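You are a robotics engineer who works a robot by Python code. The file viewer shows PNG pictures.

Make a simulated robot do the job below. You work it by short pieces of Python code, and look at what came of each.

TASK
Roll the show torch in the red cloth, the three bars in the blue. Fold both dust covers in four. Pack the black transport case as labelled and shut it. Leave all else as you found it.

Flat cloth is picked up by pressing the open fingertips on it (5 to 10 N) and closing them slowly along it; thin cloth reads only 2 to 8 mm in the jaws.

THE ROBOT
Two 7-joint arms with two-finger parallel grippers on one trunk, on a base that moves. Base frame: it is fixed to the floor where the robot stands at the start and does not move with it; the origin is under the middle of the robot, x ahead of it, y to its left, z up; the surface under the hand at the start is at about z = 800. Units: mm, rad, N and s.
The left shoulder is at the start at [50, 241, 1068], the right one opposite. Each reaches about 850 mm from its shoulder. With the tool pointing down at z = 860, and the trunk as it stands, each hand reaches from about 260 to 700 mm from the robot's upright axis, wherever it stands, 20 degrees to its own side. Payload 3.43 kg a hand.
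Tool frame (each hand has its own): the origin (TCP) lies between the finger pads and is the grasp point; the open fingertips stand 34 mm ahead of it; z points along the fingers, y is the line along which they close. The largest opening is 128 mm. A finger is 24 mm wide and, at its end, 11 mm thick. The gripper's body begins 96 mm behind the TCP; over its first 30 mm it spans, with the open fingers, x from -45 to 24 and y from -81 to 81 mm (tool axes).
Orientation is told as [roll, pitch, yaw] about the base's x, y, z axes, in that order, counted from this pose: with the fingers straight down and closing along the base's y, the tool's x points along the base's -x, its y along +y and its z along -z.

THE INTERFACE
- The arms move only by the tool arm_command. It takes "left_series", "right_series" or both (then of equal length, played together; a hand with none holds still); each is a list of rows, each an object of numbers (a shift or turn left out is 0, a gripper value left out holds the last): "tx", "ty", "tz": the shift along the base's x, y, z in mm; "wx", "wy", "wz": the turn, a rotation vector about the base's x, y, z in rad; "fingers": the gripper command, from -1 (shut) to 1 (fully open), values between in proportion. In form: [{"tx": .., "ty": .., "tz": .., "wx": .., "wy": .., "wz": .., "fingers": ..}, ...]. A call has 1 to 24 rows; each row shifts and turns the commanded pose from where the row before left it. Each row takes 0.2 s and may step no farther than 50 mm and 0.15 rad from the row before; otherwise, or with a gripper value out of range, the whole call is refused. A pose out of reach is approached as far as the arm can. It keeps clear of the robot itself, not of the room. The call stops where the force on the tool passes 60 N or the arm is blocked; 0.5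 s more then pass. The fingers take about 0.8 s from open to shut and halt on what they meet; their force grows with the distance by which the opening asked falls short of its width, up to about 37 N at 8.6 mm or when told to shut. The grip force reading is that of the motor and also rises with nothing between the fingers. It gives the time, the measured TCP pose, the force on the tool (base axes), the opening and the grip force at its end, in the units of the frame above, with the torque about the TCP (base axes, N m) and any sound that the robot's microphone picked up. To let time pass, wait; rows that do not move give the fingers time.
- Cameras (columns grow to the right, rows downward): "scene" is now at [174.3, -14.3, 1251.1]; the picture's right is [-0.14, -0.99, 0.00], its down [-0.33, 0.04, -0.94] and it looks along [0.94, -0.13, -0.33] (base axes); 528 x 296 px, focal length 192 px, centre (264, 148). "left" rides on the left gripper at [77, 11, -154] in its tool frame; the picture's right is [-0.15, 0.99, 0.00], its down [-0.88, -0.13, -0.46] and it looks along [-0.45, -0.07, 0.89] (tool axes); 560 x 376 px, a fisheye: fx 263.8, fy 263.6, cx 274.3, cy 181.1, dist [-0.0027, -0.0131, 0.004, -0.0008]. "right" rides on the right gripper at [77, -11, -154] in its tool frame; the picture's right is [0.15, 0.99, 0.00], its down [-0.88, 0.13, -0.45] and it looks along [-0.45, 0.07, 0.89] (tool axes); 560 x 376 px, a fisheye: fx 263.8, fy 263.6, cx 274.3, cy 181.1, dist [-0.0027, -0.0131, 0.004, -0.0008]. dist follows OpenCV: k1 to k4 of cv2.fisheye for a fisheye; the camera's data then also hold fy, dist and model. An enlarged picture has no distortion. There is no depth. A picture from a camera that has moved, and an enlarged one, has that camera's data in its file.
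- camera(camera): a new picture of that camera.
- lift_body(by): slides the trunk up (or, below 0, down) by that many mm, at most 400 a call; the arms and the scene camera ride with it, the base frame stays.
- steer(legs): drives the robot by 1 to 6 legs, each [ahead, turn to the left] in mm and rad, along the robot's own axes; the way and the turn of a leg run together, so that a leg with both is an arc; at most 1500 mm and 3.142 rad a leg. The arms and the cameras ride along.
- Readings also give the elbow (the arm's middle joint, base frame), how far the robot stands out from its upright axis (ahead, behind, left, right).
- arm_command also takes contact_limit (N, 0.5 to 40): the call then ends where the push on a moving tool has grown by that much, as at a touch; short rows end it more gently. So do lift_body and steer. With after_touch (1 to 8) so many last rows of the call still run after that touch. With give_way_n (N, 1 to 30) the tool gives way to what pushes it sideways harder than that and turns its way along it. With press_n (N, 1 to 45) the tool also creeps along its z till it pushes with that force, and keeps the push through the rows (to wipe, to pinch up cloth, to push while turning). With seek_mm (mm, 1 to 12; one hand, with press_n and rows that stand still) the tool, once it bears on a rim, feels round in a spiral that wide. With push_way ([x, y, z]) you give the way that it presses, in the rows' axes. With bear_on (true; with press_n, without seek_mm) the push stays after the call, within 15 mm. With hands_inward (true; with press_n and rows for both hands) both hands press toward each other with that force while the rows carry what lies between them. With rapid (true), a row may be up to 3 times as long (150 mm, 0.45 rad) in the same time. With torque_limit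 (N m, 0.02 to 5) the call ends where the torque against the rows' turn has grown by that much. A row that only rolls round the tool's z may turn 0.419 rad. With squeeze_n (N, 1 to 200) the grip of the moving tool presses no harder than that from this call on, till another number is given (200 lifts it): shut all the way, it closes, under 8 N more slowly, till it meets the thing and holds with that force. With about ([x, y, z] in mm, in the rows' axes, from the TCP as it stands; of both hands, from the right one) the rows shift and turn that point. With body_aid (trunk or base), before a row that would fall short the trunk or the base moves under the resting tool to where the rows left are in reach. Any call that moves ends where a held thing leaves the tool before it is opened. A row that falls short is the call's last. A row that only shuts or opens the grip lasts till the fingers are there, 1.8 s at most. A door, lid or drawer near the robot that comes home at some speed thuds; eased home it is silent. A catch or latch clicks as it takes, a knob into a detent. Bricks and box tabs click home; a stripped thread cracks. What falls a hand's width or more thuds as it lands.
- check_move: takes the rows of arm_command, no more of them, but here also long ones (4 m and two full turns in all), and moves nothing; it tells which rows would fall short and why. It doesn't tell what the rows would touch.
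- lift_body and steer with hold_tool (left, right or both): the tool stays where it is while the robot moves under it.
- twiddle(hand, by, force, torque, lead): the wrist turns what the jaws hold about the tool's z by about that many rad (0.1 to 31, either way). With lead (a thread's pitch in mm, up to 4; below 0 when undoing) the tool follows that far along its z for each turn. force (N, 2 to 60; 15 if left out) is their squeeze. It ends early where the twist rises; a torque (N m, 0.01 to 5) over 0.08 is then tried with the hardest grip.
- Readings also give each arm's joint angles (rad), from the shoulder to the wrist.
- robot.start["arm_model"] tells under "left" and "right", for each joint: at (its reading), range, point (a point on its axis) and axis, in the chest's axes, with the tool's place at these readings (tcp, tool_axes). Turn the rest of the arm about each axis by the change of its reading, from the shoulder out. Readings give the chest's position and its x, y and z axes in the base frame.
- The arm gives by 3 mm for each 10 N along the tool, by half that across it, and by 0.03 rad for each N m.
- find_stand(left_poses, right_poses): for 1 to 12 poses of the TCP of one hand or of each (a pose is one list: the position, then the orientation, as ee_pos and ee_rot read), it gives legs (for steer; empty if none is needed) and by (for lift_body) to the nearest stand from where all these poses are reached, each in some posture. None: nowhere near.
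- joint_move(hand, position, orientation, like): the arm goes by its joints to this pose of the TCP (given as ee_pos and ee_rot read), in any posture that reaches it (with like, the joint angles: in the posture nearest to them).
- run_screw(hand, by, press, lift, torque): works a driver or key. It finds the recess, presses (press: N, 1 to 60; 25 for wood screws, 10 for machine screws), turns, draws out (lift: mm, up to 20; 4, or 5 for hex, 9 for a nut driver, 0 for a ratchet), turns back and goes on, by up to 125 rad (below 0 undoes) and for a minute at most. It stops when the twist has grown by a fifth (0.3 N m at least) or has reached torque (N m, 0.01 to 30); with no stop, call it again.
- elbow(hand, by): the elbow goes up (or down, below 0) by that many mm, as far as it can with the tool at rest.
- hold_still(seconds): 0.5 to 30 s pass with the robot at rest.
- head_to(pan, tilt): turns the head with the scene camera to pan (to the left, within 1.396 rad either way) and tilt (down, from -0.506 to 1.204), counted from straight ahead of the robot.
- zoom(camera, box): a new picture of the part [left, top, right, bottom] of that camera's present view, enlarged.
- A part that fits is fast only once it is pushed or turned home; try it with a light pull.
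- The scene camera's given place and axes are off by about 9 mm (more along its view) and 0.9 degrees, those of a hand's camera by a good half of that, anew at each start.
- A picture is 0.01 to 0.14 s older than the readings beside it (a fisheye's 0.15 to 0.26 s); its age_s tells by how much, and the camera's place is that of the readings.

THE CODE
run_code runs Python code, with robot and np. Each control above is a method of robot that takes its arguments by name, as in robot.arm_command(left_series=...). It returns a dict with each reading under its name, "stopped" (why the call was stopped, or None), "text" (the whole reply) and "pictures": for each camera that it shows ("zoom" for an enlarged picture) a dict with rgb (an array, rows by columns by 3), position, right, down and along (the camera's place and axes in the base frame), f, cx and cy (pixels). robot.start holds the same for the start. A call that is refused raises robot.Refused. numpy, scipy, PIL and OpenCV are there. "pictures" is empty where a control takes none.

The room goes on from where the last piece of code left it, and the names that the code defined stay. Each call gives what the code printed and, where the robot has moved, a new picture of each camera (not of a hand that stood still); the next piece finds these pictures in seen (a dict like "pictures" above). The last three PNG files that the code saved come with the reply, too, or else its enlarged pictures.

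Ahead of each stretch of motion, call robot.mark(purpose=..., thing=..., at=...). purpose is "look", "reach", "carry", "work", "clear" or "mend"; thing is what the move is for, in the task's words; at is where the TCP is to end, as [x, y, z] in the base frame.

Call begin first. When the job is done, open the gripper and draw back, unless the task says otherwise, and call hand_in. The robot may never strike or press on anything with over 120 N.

Request:
begin()

```text
The code runs in /workdir/runs/start0.
clock: 0.0
left_ee_pos: [360.2, 97.3, 1252.3]
left_ee_rot: [-0.002, 0.0, 0.002]
left_force: [0.0, 0.0, 0.0]
left_torque: [0.0, 0.0, 0.0]
left_width: 128.1
left_grip_force: 0.1
left_joint angles: [2.726, 0.223, -1.995, 1.093, 2.62, -2.011, 0.866]
left_elbow: [181.0, 292.0, 1345.0]
right_ee_pos: [379.0, -224.6, 1211.5]
right_ee_rot: [0.003, -0.005, 0.0]
right_force: [0.0, 0.0, 0.0]
right_torque: [0.0, 0.0, 0.0]
right_width: 128.1
right_grip_force: 0.0
right_joint angles: [-0.456, 2.559, 1.145, 1.346, 2.407, -2.009, 0.752]
right_elbow: [176.0, -397.0, 1305.0]
trunk travel left (down, up): [-239.0, 162.0]
robot x, y, heading: [0.2, -0.2, -0.001]
stands out: [430.0, 280.0, 360.0, 470.0]
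chest position: [-0.0, -0.0, 1067.7]
chest axes: [[1.0, 0.0, 0.0], [0.0, 1.0, 0.0], [0.0, 0.0, 1.0]]
head pan, tilt: [-0.136, 0.335]
at 0 s; pictures: scene, right, left
```

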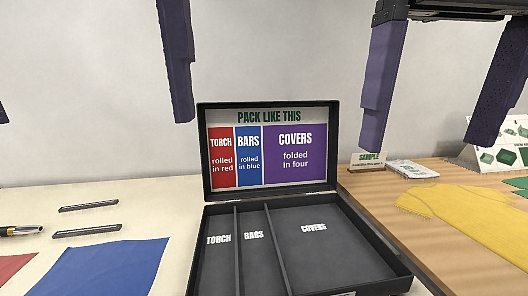

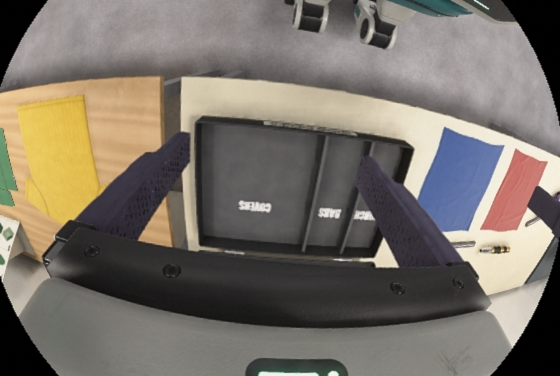

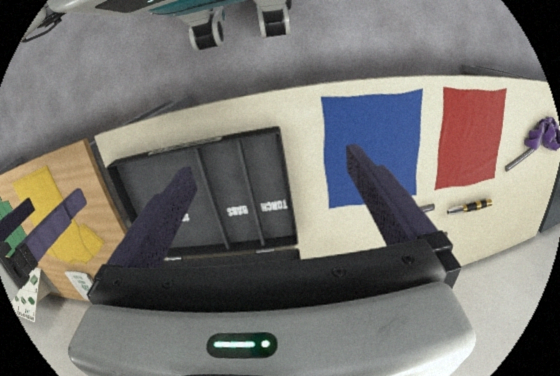

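```python
import json, os
from PIL import Image
print(robot.start.keys())
print(robot.start["arm_model"])
for k,v in robot.start["pictures"].items():
    print(k,{a:b for a,b in v.items() if a!='rgb'})
def save(p,name,s=2):
    im=Image.fromarray(np.asarray(p['rgb']).astype(np.uint8))
    im=im.resize((im.width*s,im.height*s),Image.LANCZOS)
    im.save(name)
P={}
P['s0']=robot.start['pictures']
robot.mark(purpose="look",thing="table with cloths, torch and bars",at=[360,97,1252])
r=robot.head_to(pan=0.75,tilt=0.7)
print(r['text'])
P['a']=robot.camera(camera='scene')['pictures']['scene']
save(P['a'],'a.png')
```

```text
dict_keys(['stopped', 'text', 'clock', 'left_ee_pos', 'left_ee_rot', 'left_force', 'left_torque', 'left_width', 'left_grip_force', 'left_joint angles', 'left_elbow', 'right_ee_pos', 'right_ee_rot', 'right_force', 'right_torque', 'right_width', 'right_grip_force', 'right_joint angles', 'right_elbow', 'trunk travel left (down, up)', 'robot x, y, heading', 'stands out', 'chest position', 'chest axes', 'head pan, tilt', 'pictures', 'arm_model'])
{'left': {'at': [2.72586, 0.2227, -1.99456, 1.0924, 2.62061, -2.01062, 0.86603], 'range': [[-1.15192, 2.96706], [-0.40143, 2.56563], [-2.56563, 2.56563], [0.03491, 2.51327], [-2.86234, 2.86234], [-2.00713, 2.00713], [-3.00197, 3.00197]], 'point': [[50.0, 176.8, 0.0], [50.0, 241.2, 0.0], [86.6, 261.7, 83.0], [181.3, 291.8, 277.0], [240.4, 237.9, 333.6], [360.3, 97.6, 420.7], [360.3, 97.6, 365.7]], 'axis': [[0.0, -1.0, 0.0], [-0.9148, 0.0, 0.4039], [-0.3939, -0.2208, -0.8922], [0.7972, 0.401, -0.4512], [-0.5874, 0.6876, -0.4268], [-0.7607, -0.6491, 0.0012], [0.0002, 0.0016, 1.0]], 'slides': [False, False, False, False, False, False, False], 'tcp': [360.2, 97.3, 184.7], 'tool_axes': [[-1.0, -0.0017, 0.0002], [-0.0017, 1.0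, -0.0016], [-0.0002, -0.0016, -1.0]]}, 'right': {'at': [-0.45571, 2.55883, 1.14476, 1.34547, 2.40646, -2.00905, 0.75294], 'range': [[-1.15192, 2.96706], [-0.40143, 2.56563], [-2.56563, 2.56563], [0.03491, 2.51327], [-2.86234, 2.86234], [-2.00713, 2.00713], [-3.00197, 3.00197]], 'point': [[50.0, -176.7, 0.0], [50.0, -241.1, 0.0], [84.2, -292.3, 69.7], [175.8, -396.6, 237.8], [243.5, -351.4, 292.3], [377.9, -225.3, 379.8], [378.2, -225.1, 324.8]], 'axis': [[0.0, -1.0, 0.0], [-0.8979, 0.0, 0.4402], [0.3675, -0.5504, 0.7497], [-0.7176, 0.345, 0.6051], [0.6588, 0.6181, 0.4289], [0.6838, -0.7296, 0.0011], [0.0044, 0.0026, -1.0]], 'slides': [False, False, False, False, False, False, False], 'tcp': [379.0, -224.6, 143.8], 'tool_axes': [[-1.0, 0.0, -0.0044], [0.0, 1.0, 0.0026], [0.0044, 0.0026, -1.0]]}}
scene {'position': array([ 174.3,  -14.3, 1251.1]), 'right': array([-0.1364, -0.9907,  0.    ]), 'down': array([-0.3265,  0.0449, -0.9441]), 'along': array([ 0.9353, -0.1287, -0.3296]), 'f': 192.4, 'cx': 264.0, 'cy': 148.0, 'age_s': 0.048}
right {'position': array([ 300.7, -237. , 1365. ]), 'right': array([-0.1479,  0.989 ,  0.001 ]), 'down': array([0.8775, 0.1308, 0.4614]), 'along': array([ 0.4562,  0.0691, -0.8872]), 'f': 263.8, 'cx': 274.3, 'cy': 181.1, 'fy': 263.6, 'dist': array([-0.0027, -0.0131,  0.004 , -0.0008]), 'model': 'fisheye', 'age_s': 0.196}
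left {'position': array([ 283.1,  108.3, 1406.3]), 'right': array([ 0.1434,  0.9897, -0.0021]), 'down': array([ 0.8802, -0.1265,  0.4574]), 'along': array([ 0.4525, -0.0675, -0.8893]), 'f': 263.8, 'cx': 274.3, 'cy': 181.1, 'fy': 263.6, 'dist': array([-0.0027, -0.0131,  0.004 , -0.0008]), 'model': 'fisheye', 'age_s': 0.239}
clock: 1.6
left_ee_pos: [360.2, 97.3, 1252.3]
left_ee_rot: [-0.002, 0.0, 0.002]
left_force: [0.0, -0.1, 0.1]
left_torque: [0.01, 0.02, 0.0]
left_width: 128.1
left_grip_force: 0.1
left_joint angles: [2.726, 0.223, -1.995, 1.093, 2.62, -2.011, 0.866]
left_elbow: [181.0, 292.0, 1345.0]
right_ee_pos: [379.0, -224.7, 1211.5]
right_ee_rot: [0.003, -0.005, 0.0]
right_force: [0.0, -0.1, 0.0]
right_torque: [0.01, 0.0, 0.01]
right_width: 128.1
right_grip_force: 0.1
right_joint angles: [-0.456, 2.559, 1.145, 1.346, 2.407, -2.009, 0.752]
right_elbow: [176.0, -397.0, 1305.0]
trunk travel left (down, up): [-239.0, 162.0]
robot x, y, heading: [0.2, -0.2, -0.001]
stands out: [430.0, 280.0, 360.0, 470.0]
chest position: [-0.0, -0.0, 1067.7]
chest axes: [[1.0, 0.0, 0.0], [0.0, 1.0, 0.0], [0.0, 0.0, 1.0]]
head pan, tilt: [0.749, 0.7]
at 2 s; pictures: scene, a.png
```

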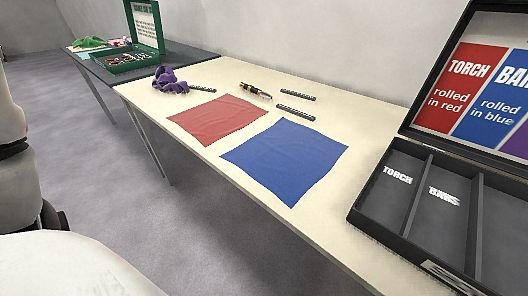

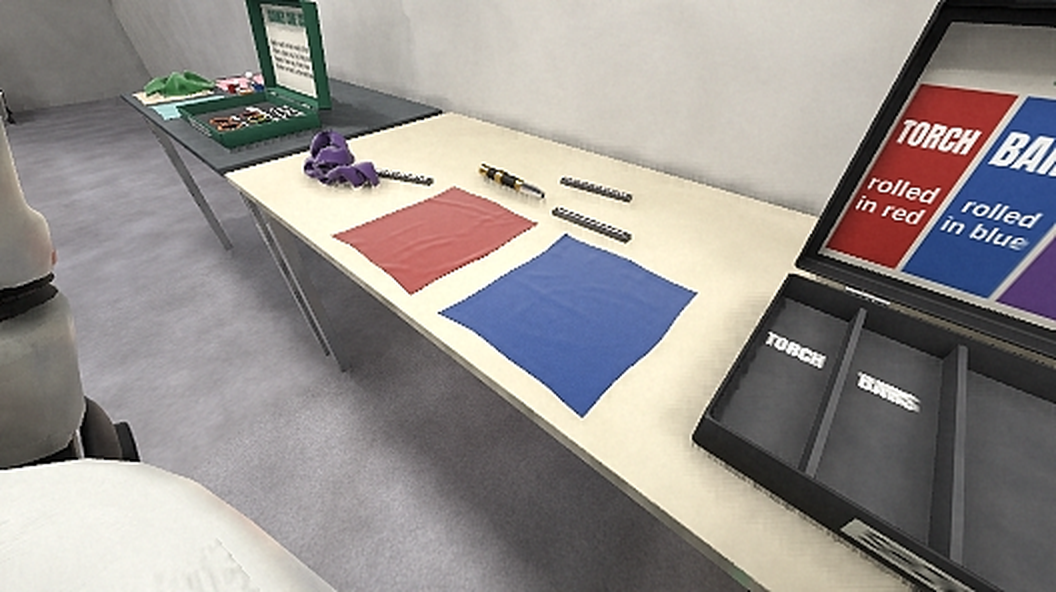

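```python
def zoom(cam,box,name):
    r=robot.zoom(camera=cam,box=box)
    p=r['pictures']['zoom']
    Image.fromarray(np.asarray(p['rgb']).astype(np.uint8)).save(name)
    print(name,p['rgb'].shape,{a:b for a,b in p.items() if a!='rgb'})
    return p
P['z1']=zoom('scene',[140,55,230,105],'z1.png')
P['z2']=zoom('scene',[230,70,330,126],'z2.png')
P['z3']=zoom('scene',[55,0,185,80],'z3.png')
```

```text
z1.png (296, 528, 3) {'position': array([ 139.3,   64.5, 1214.2]), 'right': array([ 0.6807, -0.7326,  0.    ]), 'down': array([-0.4723, -0.4389, -0.7644]), 'along': array([ 0.56  ,  0.5203, -0.6447]), 'f': 1128.7, 'cx': 727.5, 'cy': 546.9, 'age_s': 0.045}
z2.png (296, 528, 3) {'position': array([ 139.3,   64.5, 1214.2]), 'right': array([ 0.6807, -0.7326,  0.    ]), 'down': array([-0.4723, -0.4389, -0.7644]), 'along': array([ 0.56  ,  0.5203, -0.6447]), 'f': 1015.9, 'cx': 179.5, 'cy': 412.0, 'age_s': 0.045}
z3.png (296, 528, 3) {'position': array([ 139.3,   64.5, 1214.2]), 'right': array([ 0.6807, -0.7326,  0.    ]), 'down': array([-0.4723, -0.4389, -0.7644]), 'along': array([ 0.56  ,  0.5203, -0.6447]), 'f': 711.9, 'cx': 796.8, 'cy': 547.6, 'age_s': 0.045}
at 2 s; pictures: z1.png, z2.png, z3.png
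```

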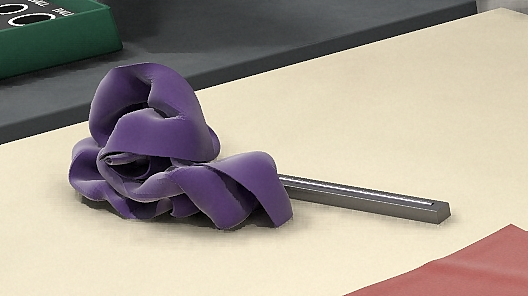

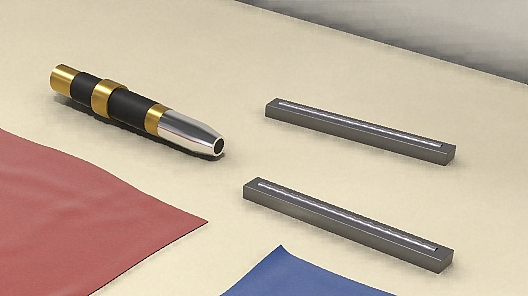

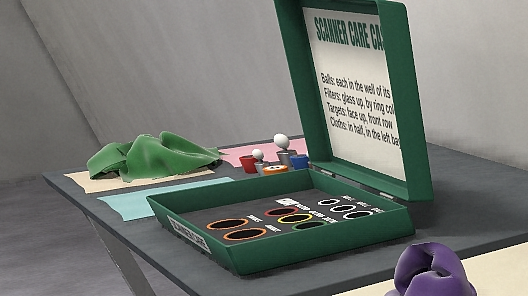

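```python
robot.mark(purpose="look",thing="transport case and the table on the right",at=[360,97,1252])
r=robot.head_to(pan=-0.3,tilt=0.7)
P['b']=robot.camera(camera='scene')['pictures']['scene']
save(P['b'],'b.png')
print({a:b for a,b in P['b'].items() if a!='rgb'})
P['z4']=zoom('left',[420,70,560,210],'z4.png')
```

```text
{'position': array([ 160.5,  -27.9, 1214.2]), 'right': array([-0.2945, -0.9557,  0.    ]), 'down': array([-0.6162,  0.1899, -0.7643]), 'along': array([ 0.7304, -0.2251, -0.6448]), 'f': 192.4, 'cx': 264.0, 'cy': 148.0, 'age_s': 0.019}
z4.png (560, 560, 3) {'position': array([ 283.2,  108.3, 1406.3]), 'right': array([ 0.1434,  0.9897, -0.0021]), 'down': array([ 0.8803, -0.1265,  0.4573]), 'along': array([ 0.4524, -0.0675, -0.8893]), 'f': 238.7, 'cx': 48.0, 'cy': 511.6, 'age_s': 0.243}
at 3 s; pictures: scene, b.png, z4.png
```

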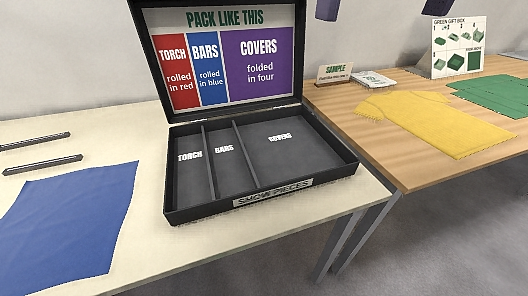

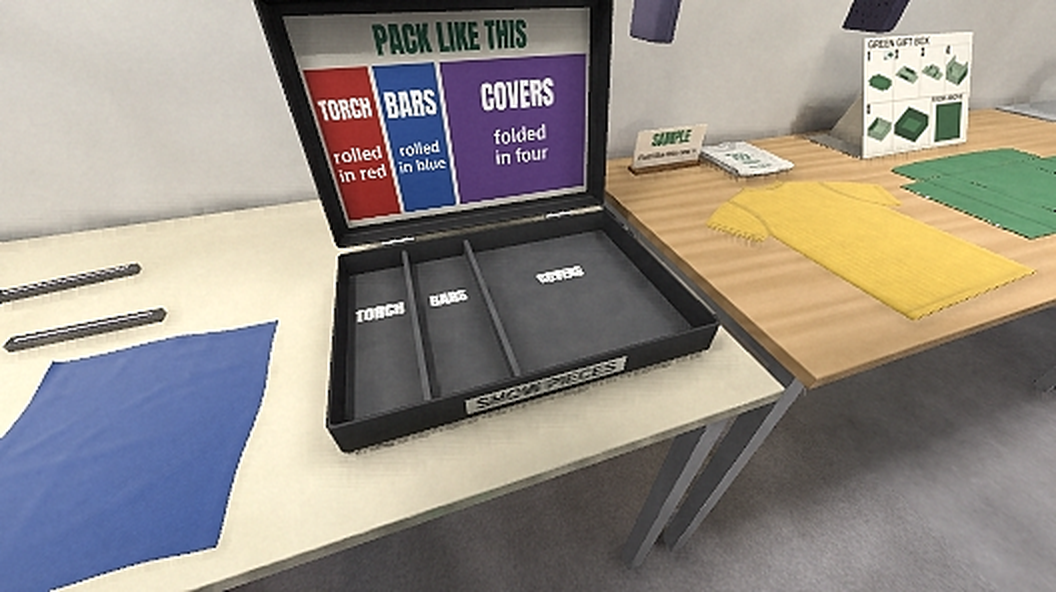

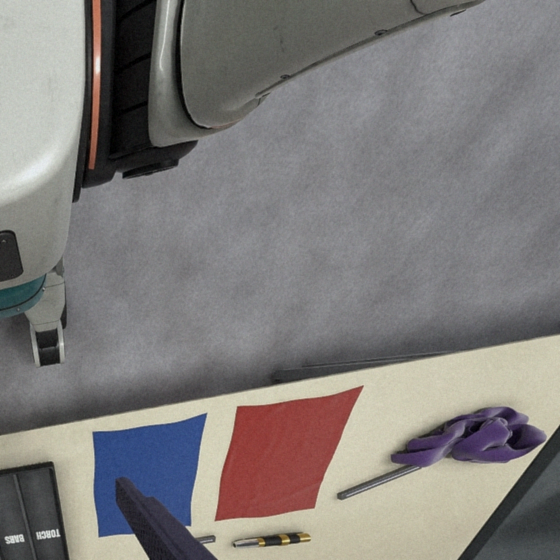

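```python
import cv2
def ray(p,u,v):
    R=np.array([p['right'],p['down'],p['along']],float).T
    if p.get('model')=='fisheye':
        K=np.array([[p['f'],0,p['cx']],[0,p['fy'],p['cy']],[0,0,1.]])
        x=(u-p['cx'])/p['f']; y=(v-p['cy'])/p['fy']
        td=np.hypot(x,y); t=td; k=p['dist']
        for i in range(20):
            t=td/(1+k[0]*t**2+k[1]*t**4+k[2]*t**6+k[3]*t**8)
        s=np.sin(t)/max(td,1e-9)
        d=np.array([x*s,y*s,np.cos(t)])
    else:
        d=np.array([(u-p['cx'])/p['f'],(v-p['cy'])/p['f'],1.])
    d=R@d
    return np.array(p['position'],float),d/np.linalg.norm(d)
def onz(p,u,v,z=800):
    o,d=ray(p,u,v)
    return o+d*(z-o[2])/d[2]
def proj(p,X):
    X=np.asarray(X,float)
    R=np.array([p['right'],p['down'],p['along']],float).T
    c=(X-np.array(p['position']))@R
    if p.get('model')=='fisheye':
        r=np.hypot(c[...,0],c[...,1]); t=np.arctan2(r,c[...,2]); k=p['dist']
        td=t*(1+k[0]*t**2+k[1]*t**4+k[2]*t**6+k[3]*t**8)
        return np.stack([p['cx']+p['f']*td*c[...,0]/(r+1e-9),p['cy']+p['fy']*td*c[...,1]/(r+1e-9)],-1)
    z=np.where(c[...,2]>1,c[...,2],np.nan)
    return np.stack([p['cx']+p['f']*c[...,0]/z,p['cy']+p['f']*c[...,1]/z],-1)
def tri(obs):
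    A=np.zeros((3,3));b=np.zeros(3);rs=[]
    for p,u,v in obs:
        o,d=ray(p,u,v);M=np.eye(3)-np.outer(d,d);A+=M;b+=M@o;rs.append((o,M))
    X=np.linalg.solve(A,b)
    return X,[round(float(np.linalg.norm(M@(X-o))),1) for o,M in rs]
def ortho(p,xr,yr,z=800,s=1.0,name=None,grid=50):
    # picture up = +x, picture left = +y
    xs=np.arange(xr[1],xr[0],-1/s); ys=np.arange(yr[1],yr[0],-1/s)
    Y,X=np.meshgrid(ys,xs)
    uv=proj(p,np.stack([X,Y,np.full_like(X,z)],-1))
    uv=np.nan_to_num(uv,nan=-10).astype(np.float32)
    im=cv2.remap(np.asarray(p['rgb']).astype(np.uint8),uv[...,0],uv[...,1],cv2.INTER_CUBIC)
    raw=im.copy()
    if grid:
        ov=im.copy()
        for x in range(int(np.ceil(xr[0]/grid))*grid,int(xr[1]),grid):
            r=int((xr[1]-x)*s); cv2.line(ov,(0,r),(im.shape[1],r),(0,255,255),1)
        for y in range(int(np.ceil(yr[0]/grid))*grid,int(yr[1]),grid):
            c=int((yr[1]-y)*s); cv2.line(ov,(c,0),(c,im.shape[0]),(0,255,255),1)
        im=cv2.addWeighted(ov,0.35,im,0.65,0)
        for x in range(int(np.ceil(xr[0]/grid))*grid,int(xr[1]),grid):
            r=int((xr[1]-x)*s); cv2.putText(im,str(x),(2,r-2),cv2.FONT_HERSHEY_SIMPLEX,0.38,(255,0,255),1)
        for y in range(int(np.ceil(yr[0]/grid))*grid,int(yr[1]),grid):
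            c=int((yr[1]-y)*s); cv2.putText(im,str(y),(c+2,12),cv2.FONT_HERSHEY_SIMPLEX,0.38,(255,0,255),1)
    if name: Image.fromarray(im).save(name)
    return raw
ortho(P['a'],(250,950),(-100,1250),s=0.9,name='o1.png',grid=100)
ortho(P['b'],(250,950),(-600,600),s=0.9,name='o2.png',grid=100)
ortho(P['s0']['left'],(250,950),(-600,1250),s=0.7,name='o3.png',grid=100)
```

```text
at 3 s; pictures: o1.png, o2.png, o3.png
```

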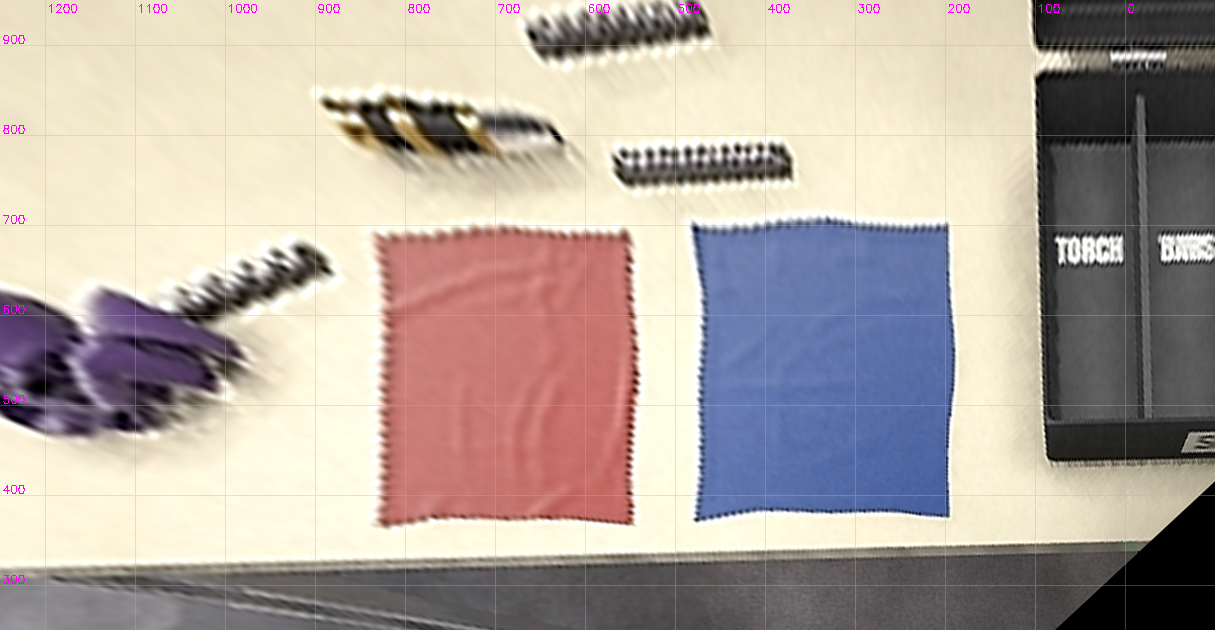

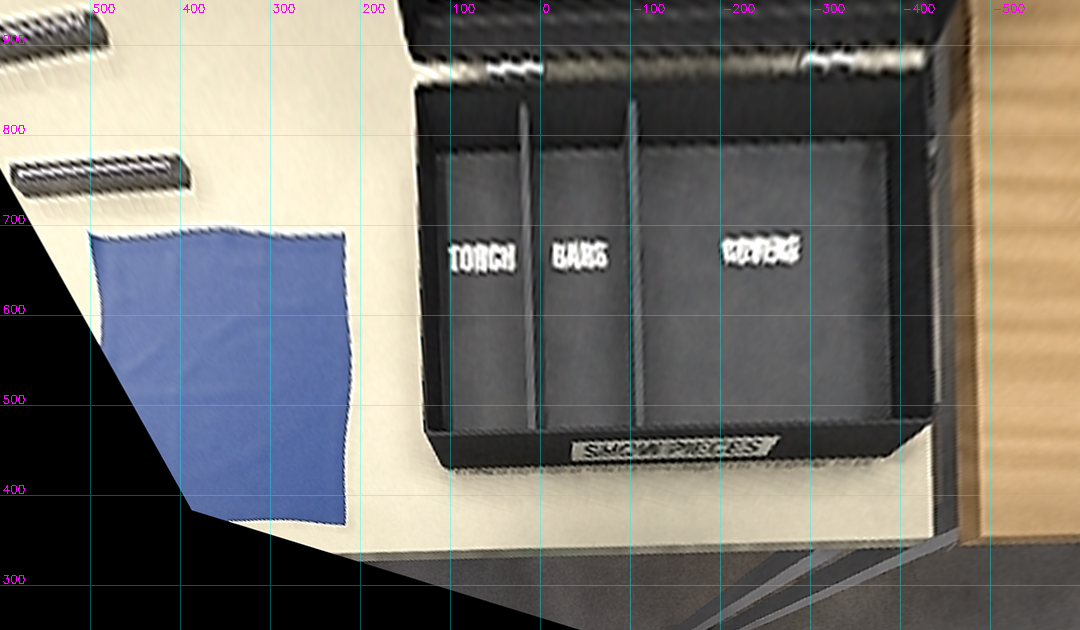

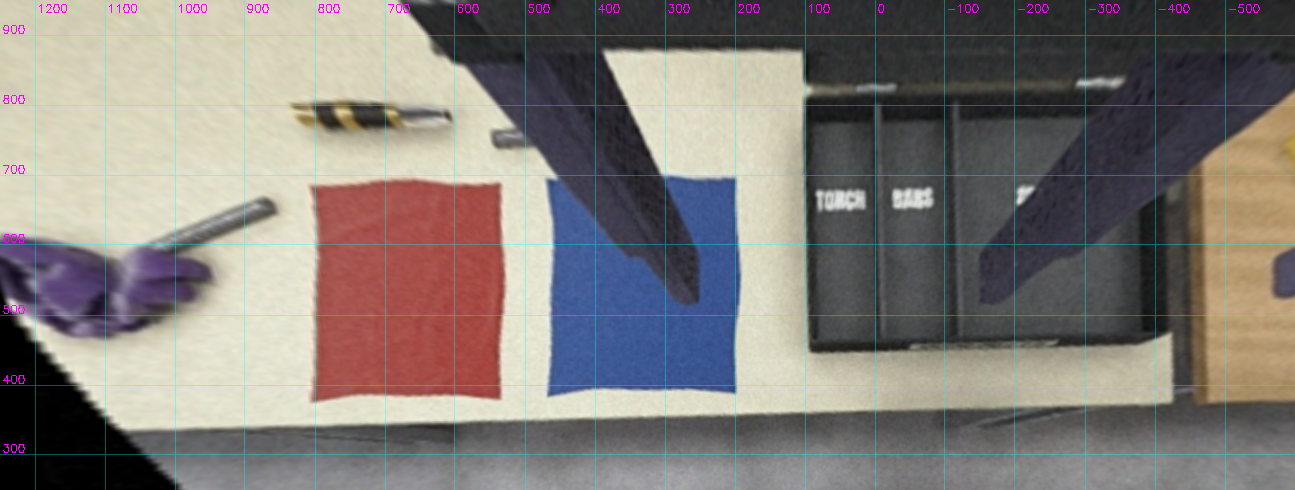

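```python
P['z5']=zoom('left',[130,0,400,150],'z5.png')
P['z6']=zoom('right',[200,0,470,150],'z6.png')
save(P['s0']['right'],'r0.png')
print([m for m in dir(robot) if not m.startswith('_')])
```

```text
z5.png (560, 560, 3) {'position': array([ 283.2,  108.3, 1406.3]), 'right': array([ 0.1434,  0.9897, -0.0021]), 'down': array([ 0.8803, -0.1265,  0.4573]), 'along': array([ 0.4524, -0.0675, -0.8893]), 'f': 399.6, 'cx': 304.6, 'cy': 494.9, 'age_s': 0.243}
z6.png (560, 560, 3) {'position': array([ 300.7, -237. , 1365. ]), 'right': array([-0.1479,  0.989 ,  0.001 ]), 'down': array([0.8775, 0.1308, 0.4613]), 'along': array([ 0.4561,  0.0691, -0.8872]), 'f': 359.2, 'cx': 125.8, 'cy': 502.5, 'age_s': 0.2}
['Refused', 'start']
at 3 s; pictures: z5.png, z6.png, r0.png
```

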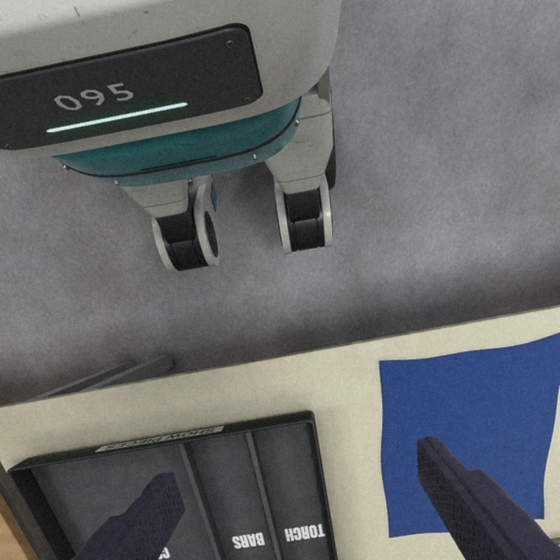

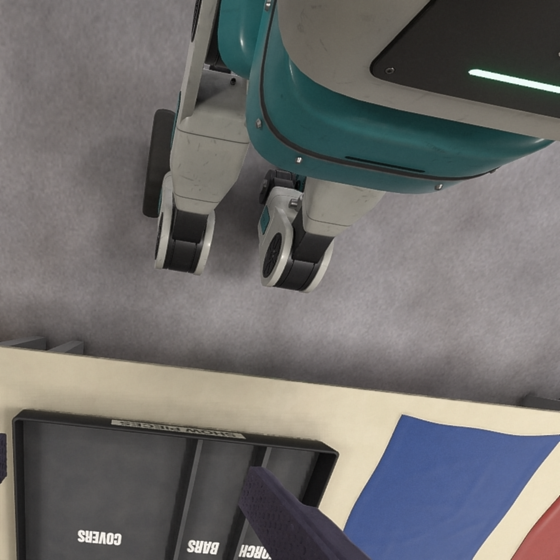

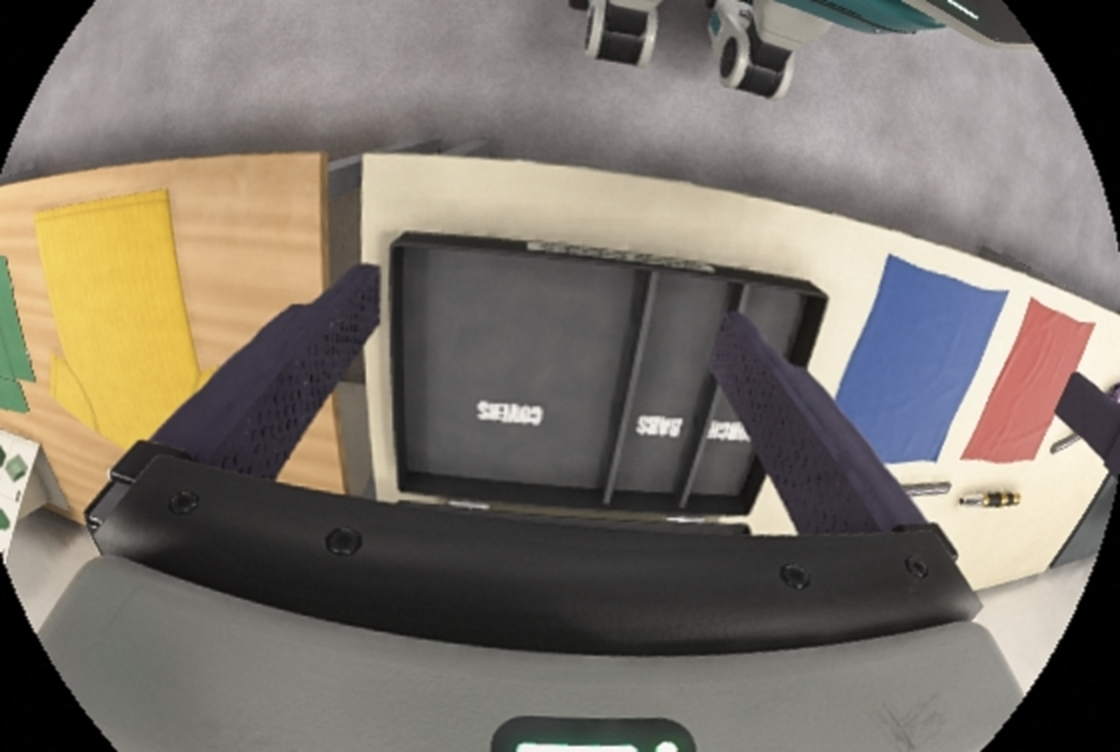

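```python
z5,z6=P['z5'],P['z6']
print('Lknee',tri([(z5,308,250),(z6,290,288)]))
print('Rknee',tri([(z5,188,268),(z6,180,272)]))
print('hip screw1',tri([(z5,255,157),(z6,438,186)]))
print('hip screw2',tri([(z5,117,181),(z6,299,160)]))
print('hip screw3',tri([(z5,56,163),(z6,259,123)]))
print('case FL top',tri([(z5,315,411),(z6,338,451)]))
print('case FR top',tri([(z5,9,469),(z6,15,411)]))
print('blue corner',tri([(z5,380,361),(z6,401,415)]))
print('blue corner sc',onz(P['a'],291.5,208), onz(P['b'],108,274))
print('led',tri([(z5,48,131),(z6,470,73)]))
```

```text
Lknee (array([201.04681936, 122.62539307, 424.08950842]), [10.1, 10.1])
Rknee (array([ 203.81774429, -131.57922506,  439.80772941]), [4.2, 4.2])
hip screw1 (array([142.83773207,  71.80324082, 874.02068861]), [10.9, 10.9])
hip screw2 (array([142.13757353, -79.63458796, 870.82716717]), [9.4, 9.4])
hip screw3 (array([ 123.97409957, -132.23676957,  883.22141401]), [7.2, 7.2])
case FL top (array([431.54961689,  99.83200626, 859.92620925]), [2.0, 2.0])
case FR top (array([ 453.1691094 , -377.08394312,  842.32084101]), [7.5, 7.5])
blue corner (array([378.94393545, 198.33959419, 820.19188114]), [7.8, 7.8])
blue corner sc [378.51397713 195.22987993 800.        ] [365.06079403 215.90317068 800.        ]
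led (array([ 154.04573897,  -52.84343036, 1055.97360218]), [10.2, 10.2])
at 3 s; pictures: none, as the robot has not moved
```

```python
P['c1']=zoom('scene',[150,110,290,230],'c1.png')
P['c2']=zoom('scene',[230,95,370,215],'c2.png')
P['c3']=zoom('right',[185,100,425,270],'c3.png')
```

```text
c1.png (296, 528, 3) {'position': array([ 160.5,  -27.9, 1214.2]), 'right': array([-0.2945, -0.9557,  0.    ]), 'down': array([-0.6162,  0.1899, -0.7643]), 'along': array([ 0.7304, -0.2251, -0.6448]), 'f': 474.6, 'cx': 372.5, 'cy': 93.7, 'age_s': 0.019}
c2.png (296, 528, 3) {'position': array([ 160.5,  -27.9, 1214.2]), 'right': array([-0.2945, -0.9557,  0.    ]), 'down': array([-0.6162,  0.1899, -0.7643]), 'along': array([ 0.7304, -0.2251, -0.6448]), 'f': 474.6, 'cx': 175.2, 'cy': 130.7, 'age_s': 0.019}
c3.png (560, 560, 3) {'position': array([ 300.7, -237. , 1365. ]), 'right': array([-0.1479,  0.989 ,  0.001 ]), 'down': array([0.8775, 0.1308, 0.4613]), 'along': array([ 0.4561,  0.0691, -0.8872]), 'f': 536.6, 'cx': 196.9, 'cy': 269.6, 'age_s': 0.2}
at 3 s; pictures: c1.png, c2.png, c3.png
```

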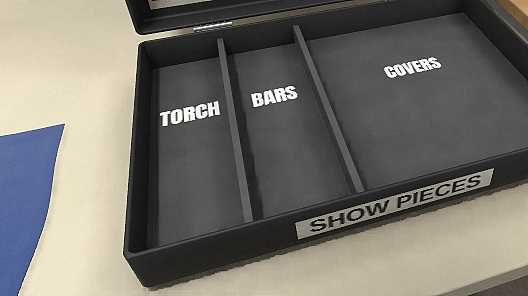

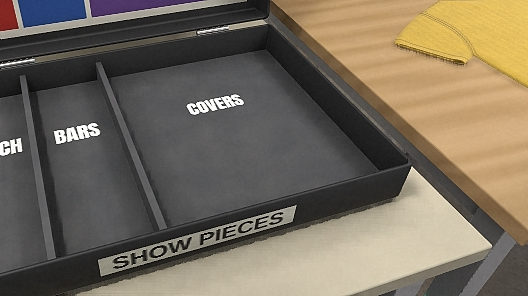

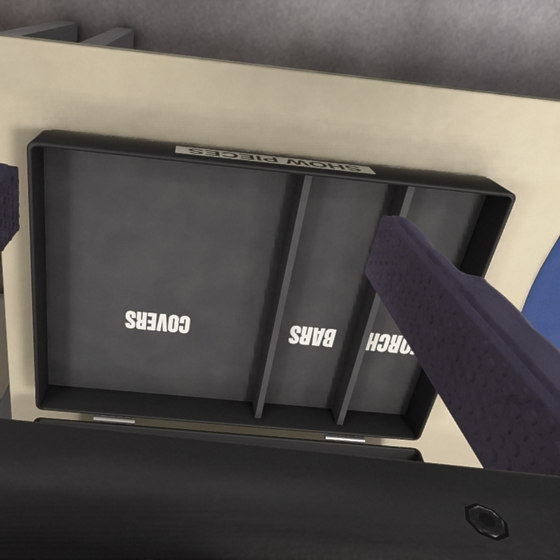

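```python
from scipy.spatial.transform import Rotation as Rot
CAL={'scene':np.zeros(6),'left':np.zeros(6),'right':np.zeros(6)}
def cal(p,c=None):
    c=CAL[p['cam']] if c is None else c
    q=dict(p); R=np.array([p['right'],p['down'],p['along']],float).T
    U,_,Vt=np.linalg.svd(R); R=U@Vt
    q['position']=np.array(p['position'],float)+R@c[:3]
    R=R@Rot.from_rotvec(c[3:]).as_matrix()
    q['right'],q['down'],q['along']=R[:,0],R[:,1],R[:,2]
    return q
def cam(name):
    p=dict(robot.camera(camera=name)['pictures'][name]); p['cam']=name; return p
def zm(name,box):
    p=dict(robot.zoom(camera=name,box=[int(round(b)) for b in box])['pictures']['zoom']); p['cam']=name; return p
def zat(name,X,half=40,base=None):
    base=base or cam(name)
    u,v=proj(cal(base),X); H,W=base['rgb'].shape[:2]
    hx=half*(528/296 if name=='scene' else 1); hy=half
    u=np.clip(u,hx,W-hx); v=np.clip(v,hy,H-hy)
    return zm(name,[u-hx,v-hy,u+hx,v+hy])
def tiles(name,xr,yr,z=800,tile=None):
    base=cam(name); H,W=base['rgb'].shape[:2]
    X,Y=np.meshgrid(np.linspace(*xr,25),np.linspace(*yr,25))
    uv=proj(cal(base),np.stack([X,Y,np.full_like(X,z)],-1)).reshape(-1,2)
    uv=uv[np.isfinite(uv).all(1)]; uv=uv[(uv[:,0]>-10)&(uv[:,0]<W+10)&(uv[:,1]>-10)&(uv[:,1]<H+10)]
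    tw,th=tile or ((132,74) if name=='scene' else (130,130))
    out=[base]
    u0,v0=np.maximum(uv.min(0)-3,0); u1,v1=np.minimum(uv.max(0)+3,[W,H])
    nu=max(1,int(np.ceil((u1-u0-6)/(tw-6)))); nv=max(1,int(np.ceil((v1-v0-6)/(th-6))))
    for i in range(nu):
        for j in range(nv):
            a=min(u0+i*(tw-6),W-tw); b=min(v0+j*(th-6),H-th)
            if ((uv[:,0]>a-8)&(uv[:,0]<a+tw+8)&(uv[:,1]>b-8)&(uv[:,1]<b+th+8)).any():
                try: out.append(zm(name,[a,b,a+tw,b+th]))
                except robot.Refused as e: print('ref',e)
    return out
def mosaic(ps,xr,yr,z=800,s=1.5,name=None,grid=50,marks=()):
    xs=xr[1]-np.arange(int((xr[1]-xr[0])*s))/s; ys=yr[1]-np.arange(int((yr[1]-yr[0])*s))/s
    Y,X=np.meshgrid(ys,xs); W3=np.stack([X,Y,np.full_like(X,z)],-1)
    im=np.zeros(X.shape+(3,),np.uint8); best=np.full(X.shape,-1e9)
    for i,p in enumerate(ps):
        uv=np.nan_to_num(proj(cal(p),W3)-0.5,nan=-10).astype(np.float32); H,W=p['rgb'].shape[:2]
        m=np.minimum(np.minimum(uv[...,0],W-1-uv[...,0]),np.minimum(uv[...,1],H-1-uv[...,1]))
        sc=np.where(m>=0,m+(0 if i==0 and len(ps)>1 else 1000),-1e9)
        t=cv2.remap(np.asarray(p['rgb']).astype(np.uint8),uv[...,0],uv[...,1],cv2.INTER_CUBIC)
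        k=sc>best; im[k]=t[k]; best[k]=sc[k]
    raw=im.copy()
    if grid:
        ov=im.copy()
        gx=range(int(np.ceil(xr[0]/grid))*grid,int(xr[1]),grid); gy=range(int(np.ceil(yr[0]/grid))*grid,int(yr[1]),grid)
        for x in gx: r=int(round((xr[1]-x)*s)); cv2.line(ov,(0,r),(im.shape[1],r),(0,200,200),1)
        for y in gy: c=int(round((yr[1]-y)*s)); cv2.line(ov,(c,0),(c,im.shape[0]),(0,200,200),1)
        im=cv2.addWeighted(ov,0.4,im,0.6,0)
        for x in gx: cv2.putText(im,str(x),(2,int((xr[1]-x)*s)-2),cv2.FONT_HERSHEY_SIMPLEX,0.4,(255,0,160),1)
        for y in gy: cv2.putText(im,str(y),(int((yr[1]-y)*s)+2,12),cv2.FONT_HERSHEY_SIMPLEX,0.4,(255,0,160),1)
    for m in marks:
        cv2.drawMarker(im,(int(round((yr[1]-m[1])*s)),int(round((xr[1]-m[0])*s))),(0,255,0),cv2.MARKER_CROSS,10,1)
    if name: Image.fromarray(im).save(name)
    return raw
for k in ['a','b','z1','z2','z3','c1','c2']: P[k]=dict(P[k]); P[k]['cam']='scene'
T={}
T['L0']=tiles('left',(320,900),(-450,1000))
T['R0']=tiles('right',(320,900),(-450,850))
T['S0']=tiles('scene',(320,950),(-450,650))
for k in T: print(k,len(T[k])); mosaic(T[k],(300,920),(-450,900),s=1.0,name=k+'.png')
```

```text
L0 9
R0 9
S0 12
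at 3 s; pictures: L0.png, R0.png, S0.png
```

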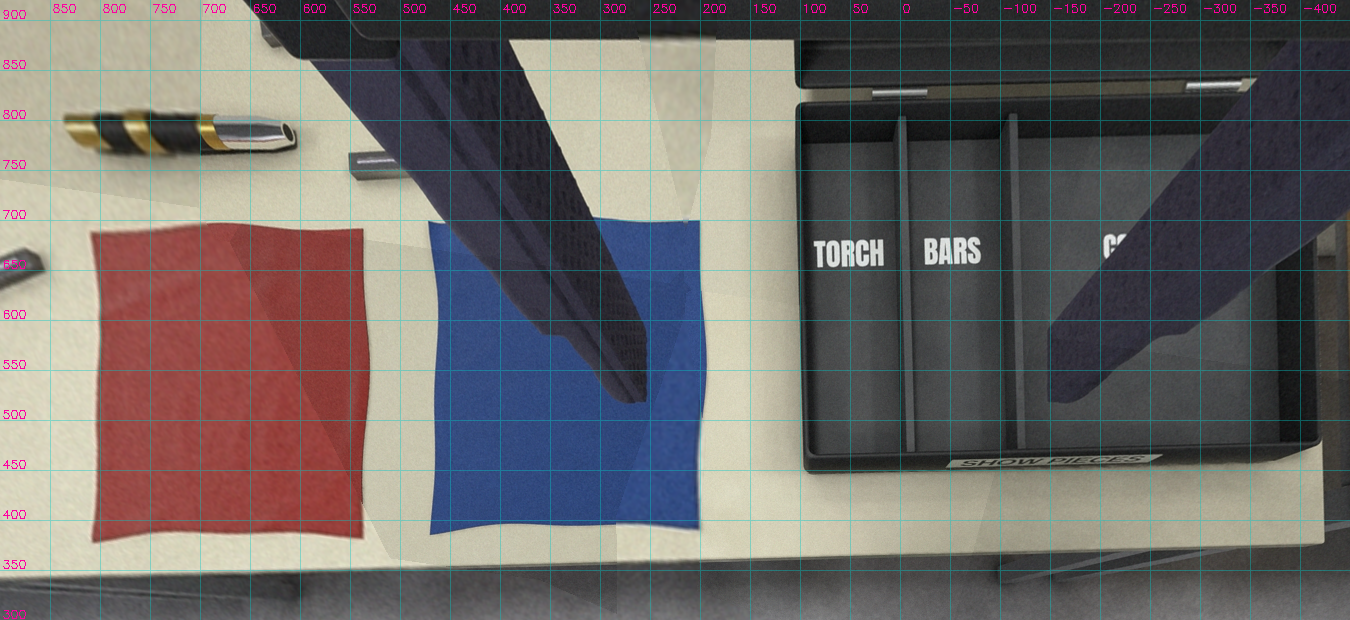

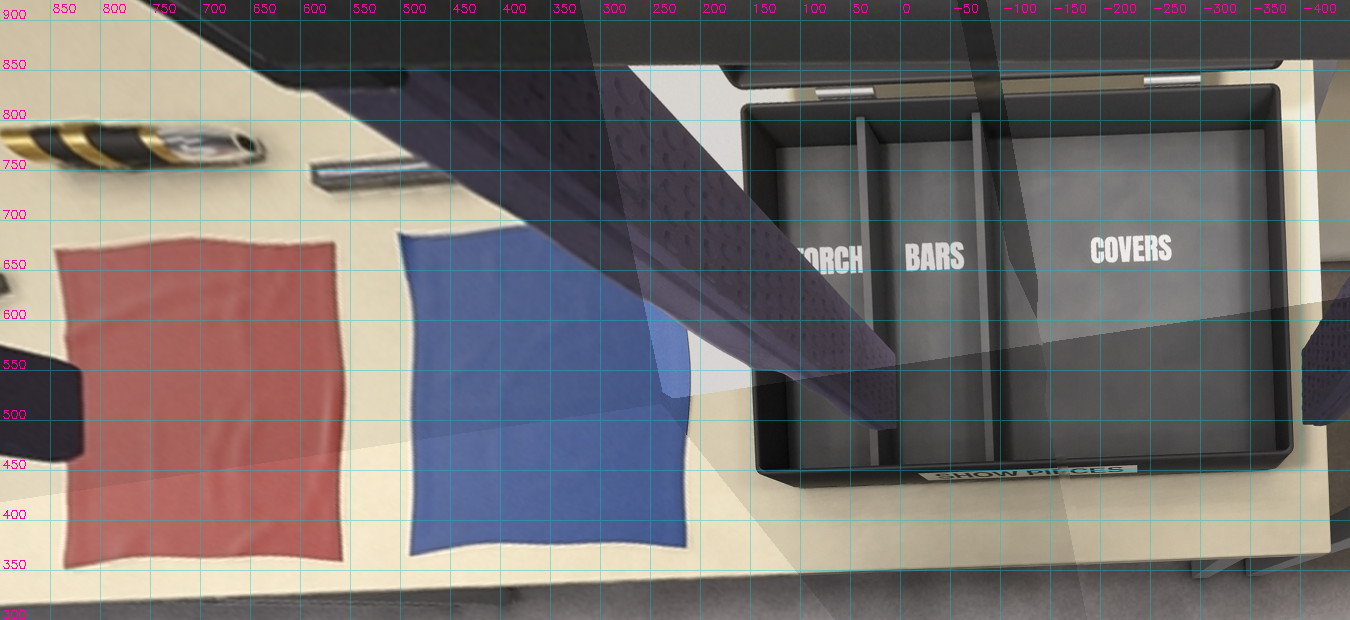

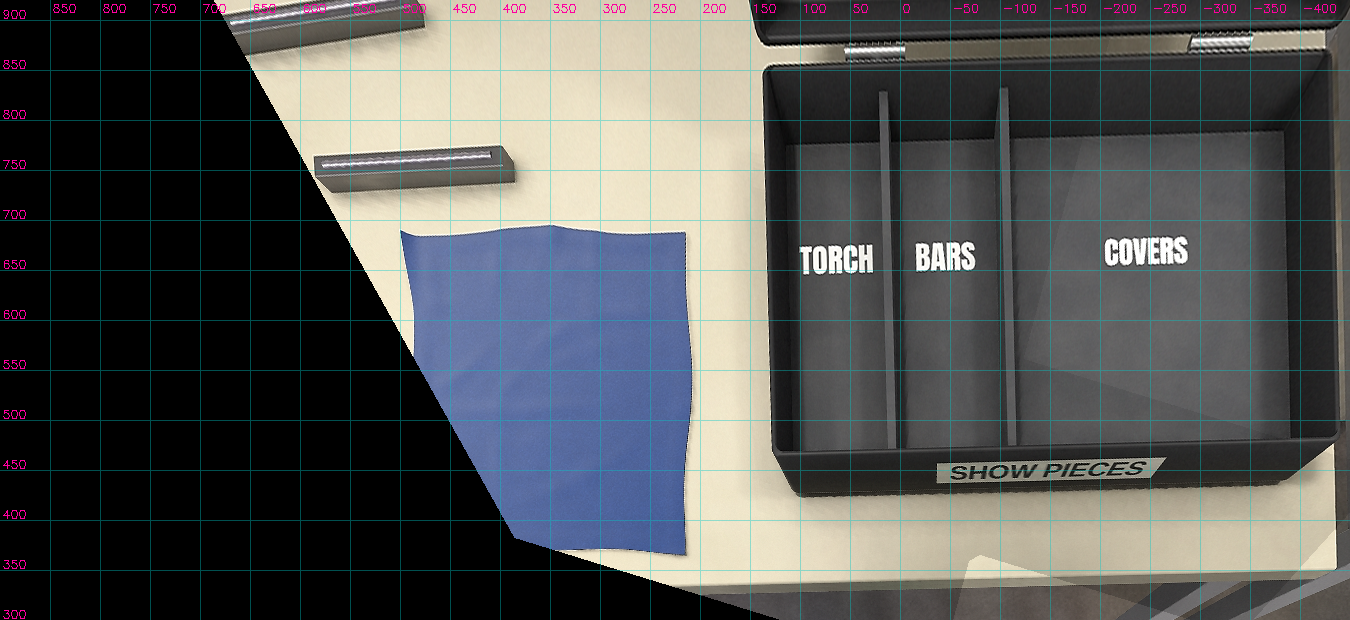

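```python
from scipy.optimize import least_squares
def cmask(im,col):
    im=im.astype(float); r,g,b=im[...,0],im[...,1],im[...,2]
    if col=='red': return (r>1.3*g)&(r>1.3*b)&(r>70)
    if col=='blue': return (b>1.3*r)&(b>1.2*g)&(g>1.1*r)&(b>70)
    if col=='purple': return (b>1.25*g)&(r>1.12*g)&(b>35)
def corner(ps,guess,sg,col,z=800,w=25):
    xr=(guess[0]-w,guess[0]+w); yr=(guess[1]-w,guess[1]+w)
    im=mosaic(ps,xr,yr,z,s=3,grid=0); m=cmask(im,col)
    m=cv2.morphologyEx(m.astype(np.uint8),cv2.MORPH_OPEN,np.ones((2,2)))>0
    rr,cc=np.nonzero(m); x=xr[1]-rr/3; y=yr[1]-cc/3
    k=np.argmax(sg[0]*x+sg[1]*y); return np.array([x[k],y[k],z])
OBS=[]  # name, raw picture, unit ray in the camera's axes
def addobs(name,p,X):
    q=cal(p); R=np.array([q['right'],q['down'],q['along']]).T
    d=R.T@(np.asarray(X,float)-q['position']); OBS.append((name,p,d/np.linalg.norm(d)))
def px2(c,r): return np.array([920-r,900-c,800.])
G={'L0':dict(bNR=(700,530),bNL=(430,535),bFL=(429,221),bFR=(700,221),rNR=(363,539),rNL=(92,543),rFL=(91,232),rFR=(363,229)),
   'R0':dict(bNR=(686,547),bNL=(410,555),bFL=(398,233),rNR=(343,561),rNL=(64,568),rFL=(54,249),rFR=(335,243)),
   'S0':dict(bNR=(686,555),bFL=(400,231),bFR=(686,232))}
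SG={'NR':(-1,-1),'NL':(-1,1),'FL':(1,1),'FR':(1,-1)}
for k in G:
    for n,g in G[k].items():
        X=corner(T[k],px2(*g),SG[n[1:]],'red' if n[0]=='r' else 'blue',w=12); addobs(n,T[k][0],X); print(k,n,X.round(1))
for n,g in dict(bNR=(378,196),bNL=(372,478),bFL=(702,482),bFR=(702,197),rNR=(367,546),rNL=(366,830),rFL=(692,833),rFR=(694,550)).items():
    X=corner([P['a']],g,SG[n[1:]],'red' if n[0]=='r' else 'blue',w=15); addobs(n,P['a'],X); print('a',n,X.round(1))
M={'L0':dict(tcorner=(1323,543),h1L=(873,93),h1R=(927,93),d1=(902,117),d2=(1013,114),Bt=(924,238),Sb=(981,262),h2L=(1186,88)),
   'R0':dict(tcorner=(1330,552),h1L=(817,94),h1R=(874,92),d1=(860,118),d2=(976,113),Bt=(905,243),Sb=(963,268),h2L=(1144,81),h2R=(1200,79),Ct=(1090,237)),
   'S0':dict(tcorner=(1337,568),h1L=(846,52),h1R=(905,50),d1=(883,92),d2=(1004,88),Bt=(915,244),Sb=(975,268),h2L=(1190,44),h2R=(1252,42),Ct=(1104,239))}
for k in M:
    for n,g in M[k].items(): addobs(n,T[k][0],px2(*g))
ZFIX={}
def BA(tablez=None,verbose=True,extra=None):
    names=sorted({o[0] for o in OBS if sum(q[0]==o[0] for q in OBS)>1 or o[0] in ZFIX})
    obs=[o for o in OBS if o[0] in names]; cams=['scene','left','right']
    X0=[]
    for n in names:
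        A=np.zeros((3,3));b=np.zeros(3)
        for m,p,d in obs:
            if m==n:
                q=cal(p); w=np.array([q['right'],q['down'],q['along']]).T@d; Mx=np.eye(3)-np.outer(w,w); A+=Mx;b+=Mx@q['position']
        X0.append(ZFIX[n] if n in ZFIX else np.linalg.solve(A+1e-9*np.eye(3),b))
    flat=[i for i,n in enumerate(names) if n[0] in 'br' and n[1] in 'NF' or n.startswith('tcorner')]
    def f(v):
        C={c:v[6*i:6*i+6] for i,c in enumerate(cams)}; X=v[19:].reshape(-1,3); res=[]
        for m,p,d in obs:
            q=cal(p,C[p['cam']]); e=np.array([q['right'],q['down'],q['along']])@(X[names.index(m)]-q['position'])
            res+=list(np.cross(e/np.linalg.norm(e),d)/(0.004 if p is P['a'] else 0.002))
        for c in cams:
            k=1 if c=='scene' else 0.6
            res+=list(C[c]/(k*np.array([5,5,8,.011,.011,.011])))
        res+=[(X[i,2]-v[18]-(0 if names[i].startswith('tc') else 1.5))/1.0 for i in flat]
        res.append((v[18]-800)/15 if tablez is None else (v[18]-tablez)/0.5)
        for n in ZFIX: res+=list((X[names.index(n)]-ZFIX[n])/1.0)
        return np.array(res)
    r=least_squares(f,np.r_[np.concatenate([CAL[c] for c in cams]),800,np.ravel(X0)],loss='soft_l1',x_scale='jac')
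    for i,c in enumerate(cams): CAL[c]=r.x[6*i:6*i+6]
    PT={n:r.x[19+3*i:22+3*i] for i,n in enumerate(names)}
    if verbose:
        print('cost',r.cost,'n',len(obs),'table z',r.x[18])
        for c in cams: print(c,CAL[c][:3].round(1),np.degrees(CAL[c][3:]).round(2))
        rs=np.linalg.norm(r.fun[:3*len(obs)].reshape(-1,3),axis=1)
        print('big',[(o[0],o[1]['cam'],round(x,1)) for o,x in zip(obs,rs) if x>2.5])
        for n in names: print(n,PT[n].round(1),end='; ')
    return PT
PT=BA()
```

```text
L0 bNR [393.3 202.3 800. ]
L0 bNL [386.  469.7 800. ]
L0 bFL [697.7 471.3 800. ]
L0 bFR [699. 201. 800.]
L0 rNR [382.3 537.7 800. ]
L0 rNL [378.7 806.3 800. ]
L0 rFL [686.7 808.  800. ]
L0 rFR [691.  537.7 800. ]
R0 bNR [374.3 217.  800. ]
R0 bNL [368.3 486.  800. ]
R0 bFL [682.3 498.  800. ]
R0 rNR [359.7 558.7 800. ]
R0 rNL [353.3 834.3 800. ]
R0 rFL [669. 844. 800.]
R0 rFR [676. 567. 800.]
S0 bNR [366.  215.3 800. ]
S0 bFL [688.3 499.3 800. ]
S0 bFR [687.  216.3 800. ]
a bNR [378. 195. 800.]
a bNL [373.3 471.  800. ]
a bFL [696.  471.7 800. ]
a bFR [695.3 197.3 800. ]
a rNR [368.  544.7 800. ]
a rNL [367.7 821.3 800. ]
a rFL [684.3 823.  800. ]
a rFR [689.3 549.7 800. ]
cost 16.890511802243182 n 54 table z 805.3394634693647
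scene [-5.4 -7.6 19.9] [-0.07  0.07  0.01]
left [  2.9  -3.5 -14.3] [ 0.21 -0.03 -0.1 ]
right [0.1 0.3 6.8] [ 0.11 -0.25  0.7 ]
big []
Bt [666.4 -17.6 816.5]; Ct [ 670.1 -195.1  816.8]; Sb [640.9 -73.6 818.8]; bFL [687.  477.  807.2]; bFR [689.  206.4 806.8]; bNL [376.2 474.8 806.7]; bNR [380.7 206.9 806.7]; d1 [759.8   9.4 847. ]; d2 [763.6 -95.4 846.4]; h1L [767.1  38.7 863.3]; h1R [768.3 -10.6 863. ]; h2L [ 774.9 -247.5  862.1]; h2R [ 774.1 -297.   864.1]; rFL [676.1 815.  806.9]; rFR [680.1 544.9 807. ]; rNL [367.7 813.5 806.9]; rNR [370.8 543.9 806.8]; tcorner [ 366.4 -425.4  805.3];
at 3 s; pictures: none, as the robot has not moved
```

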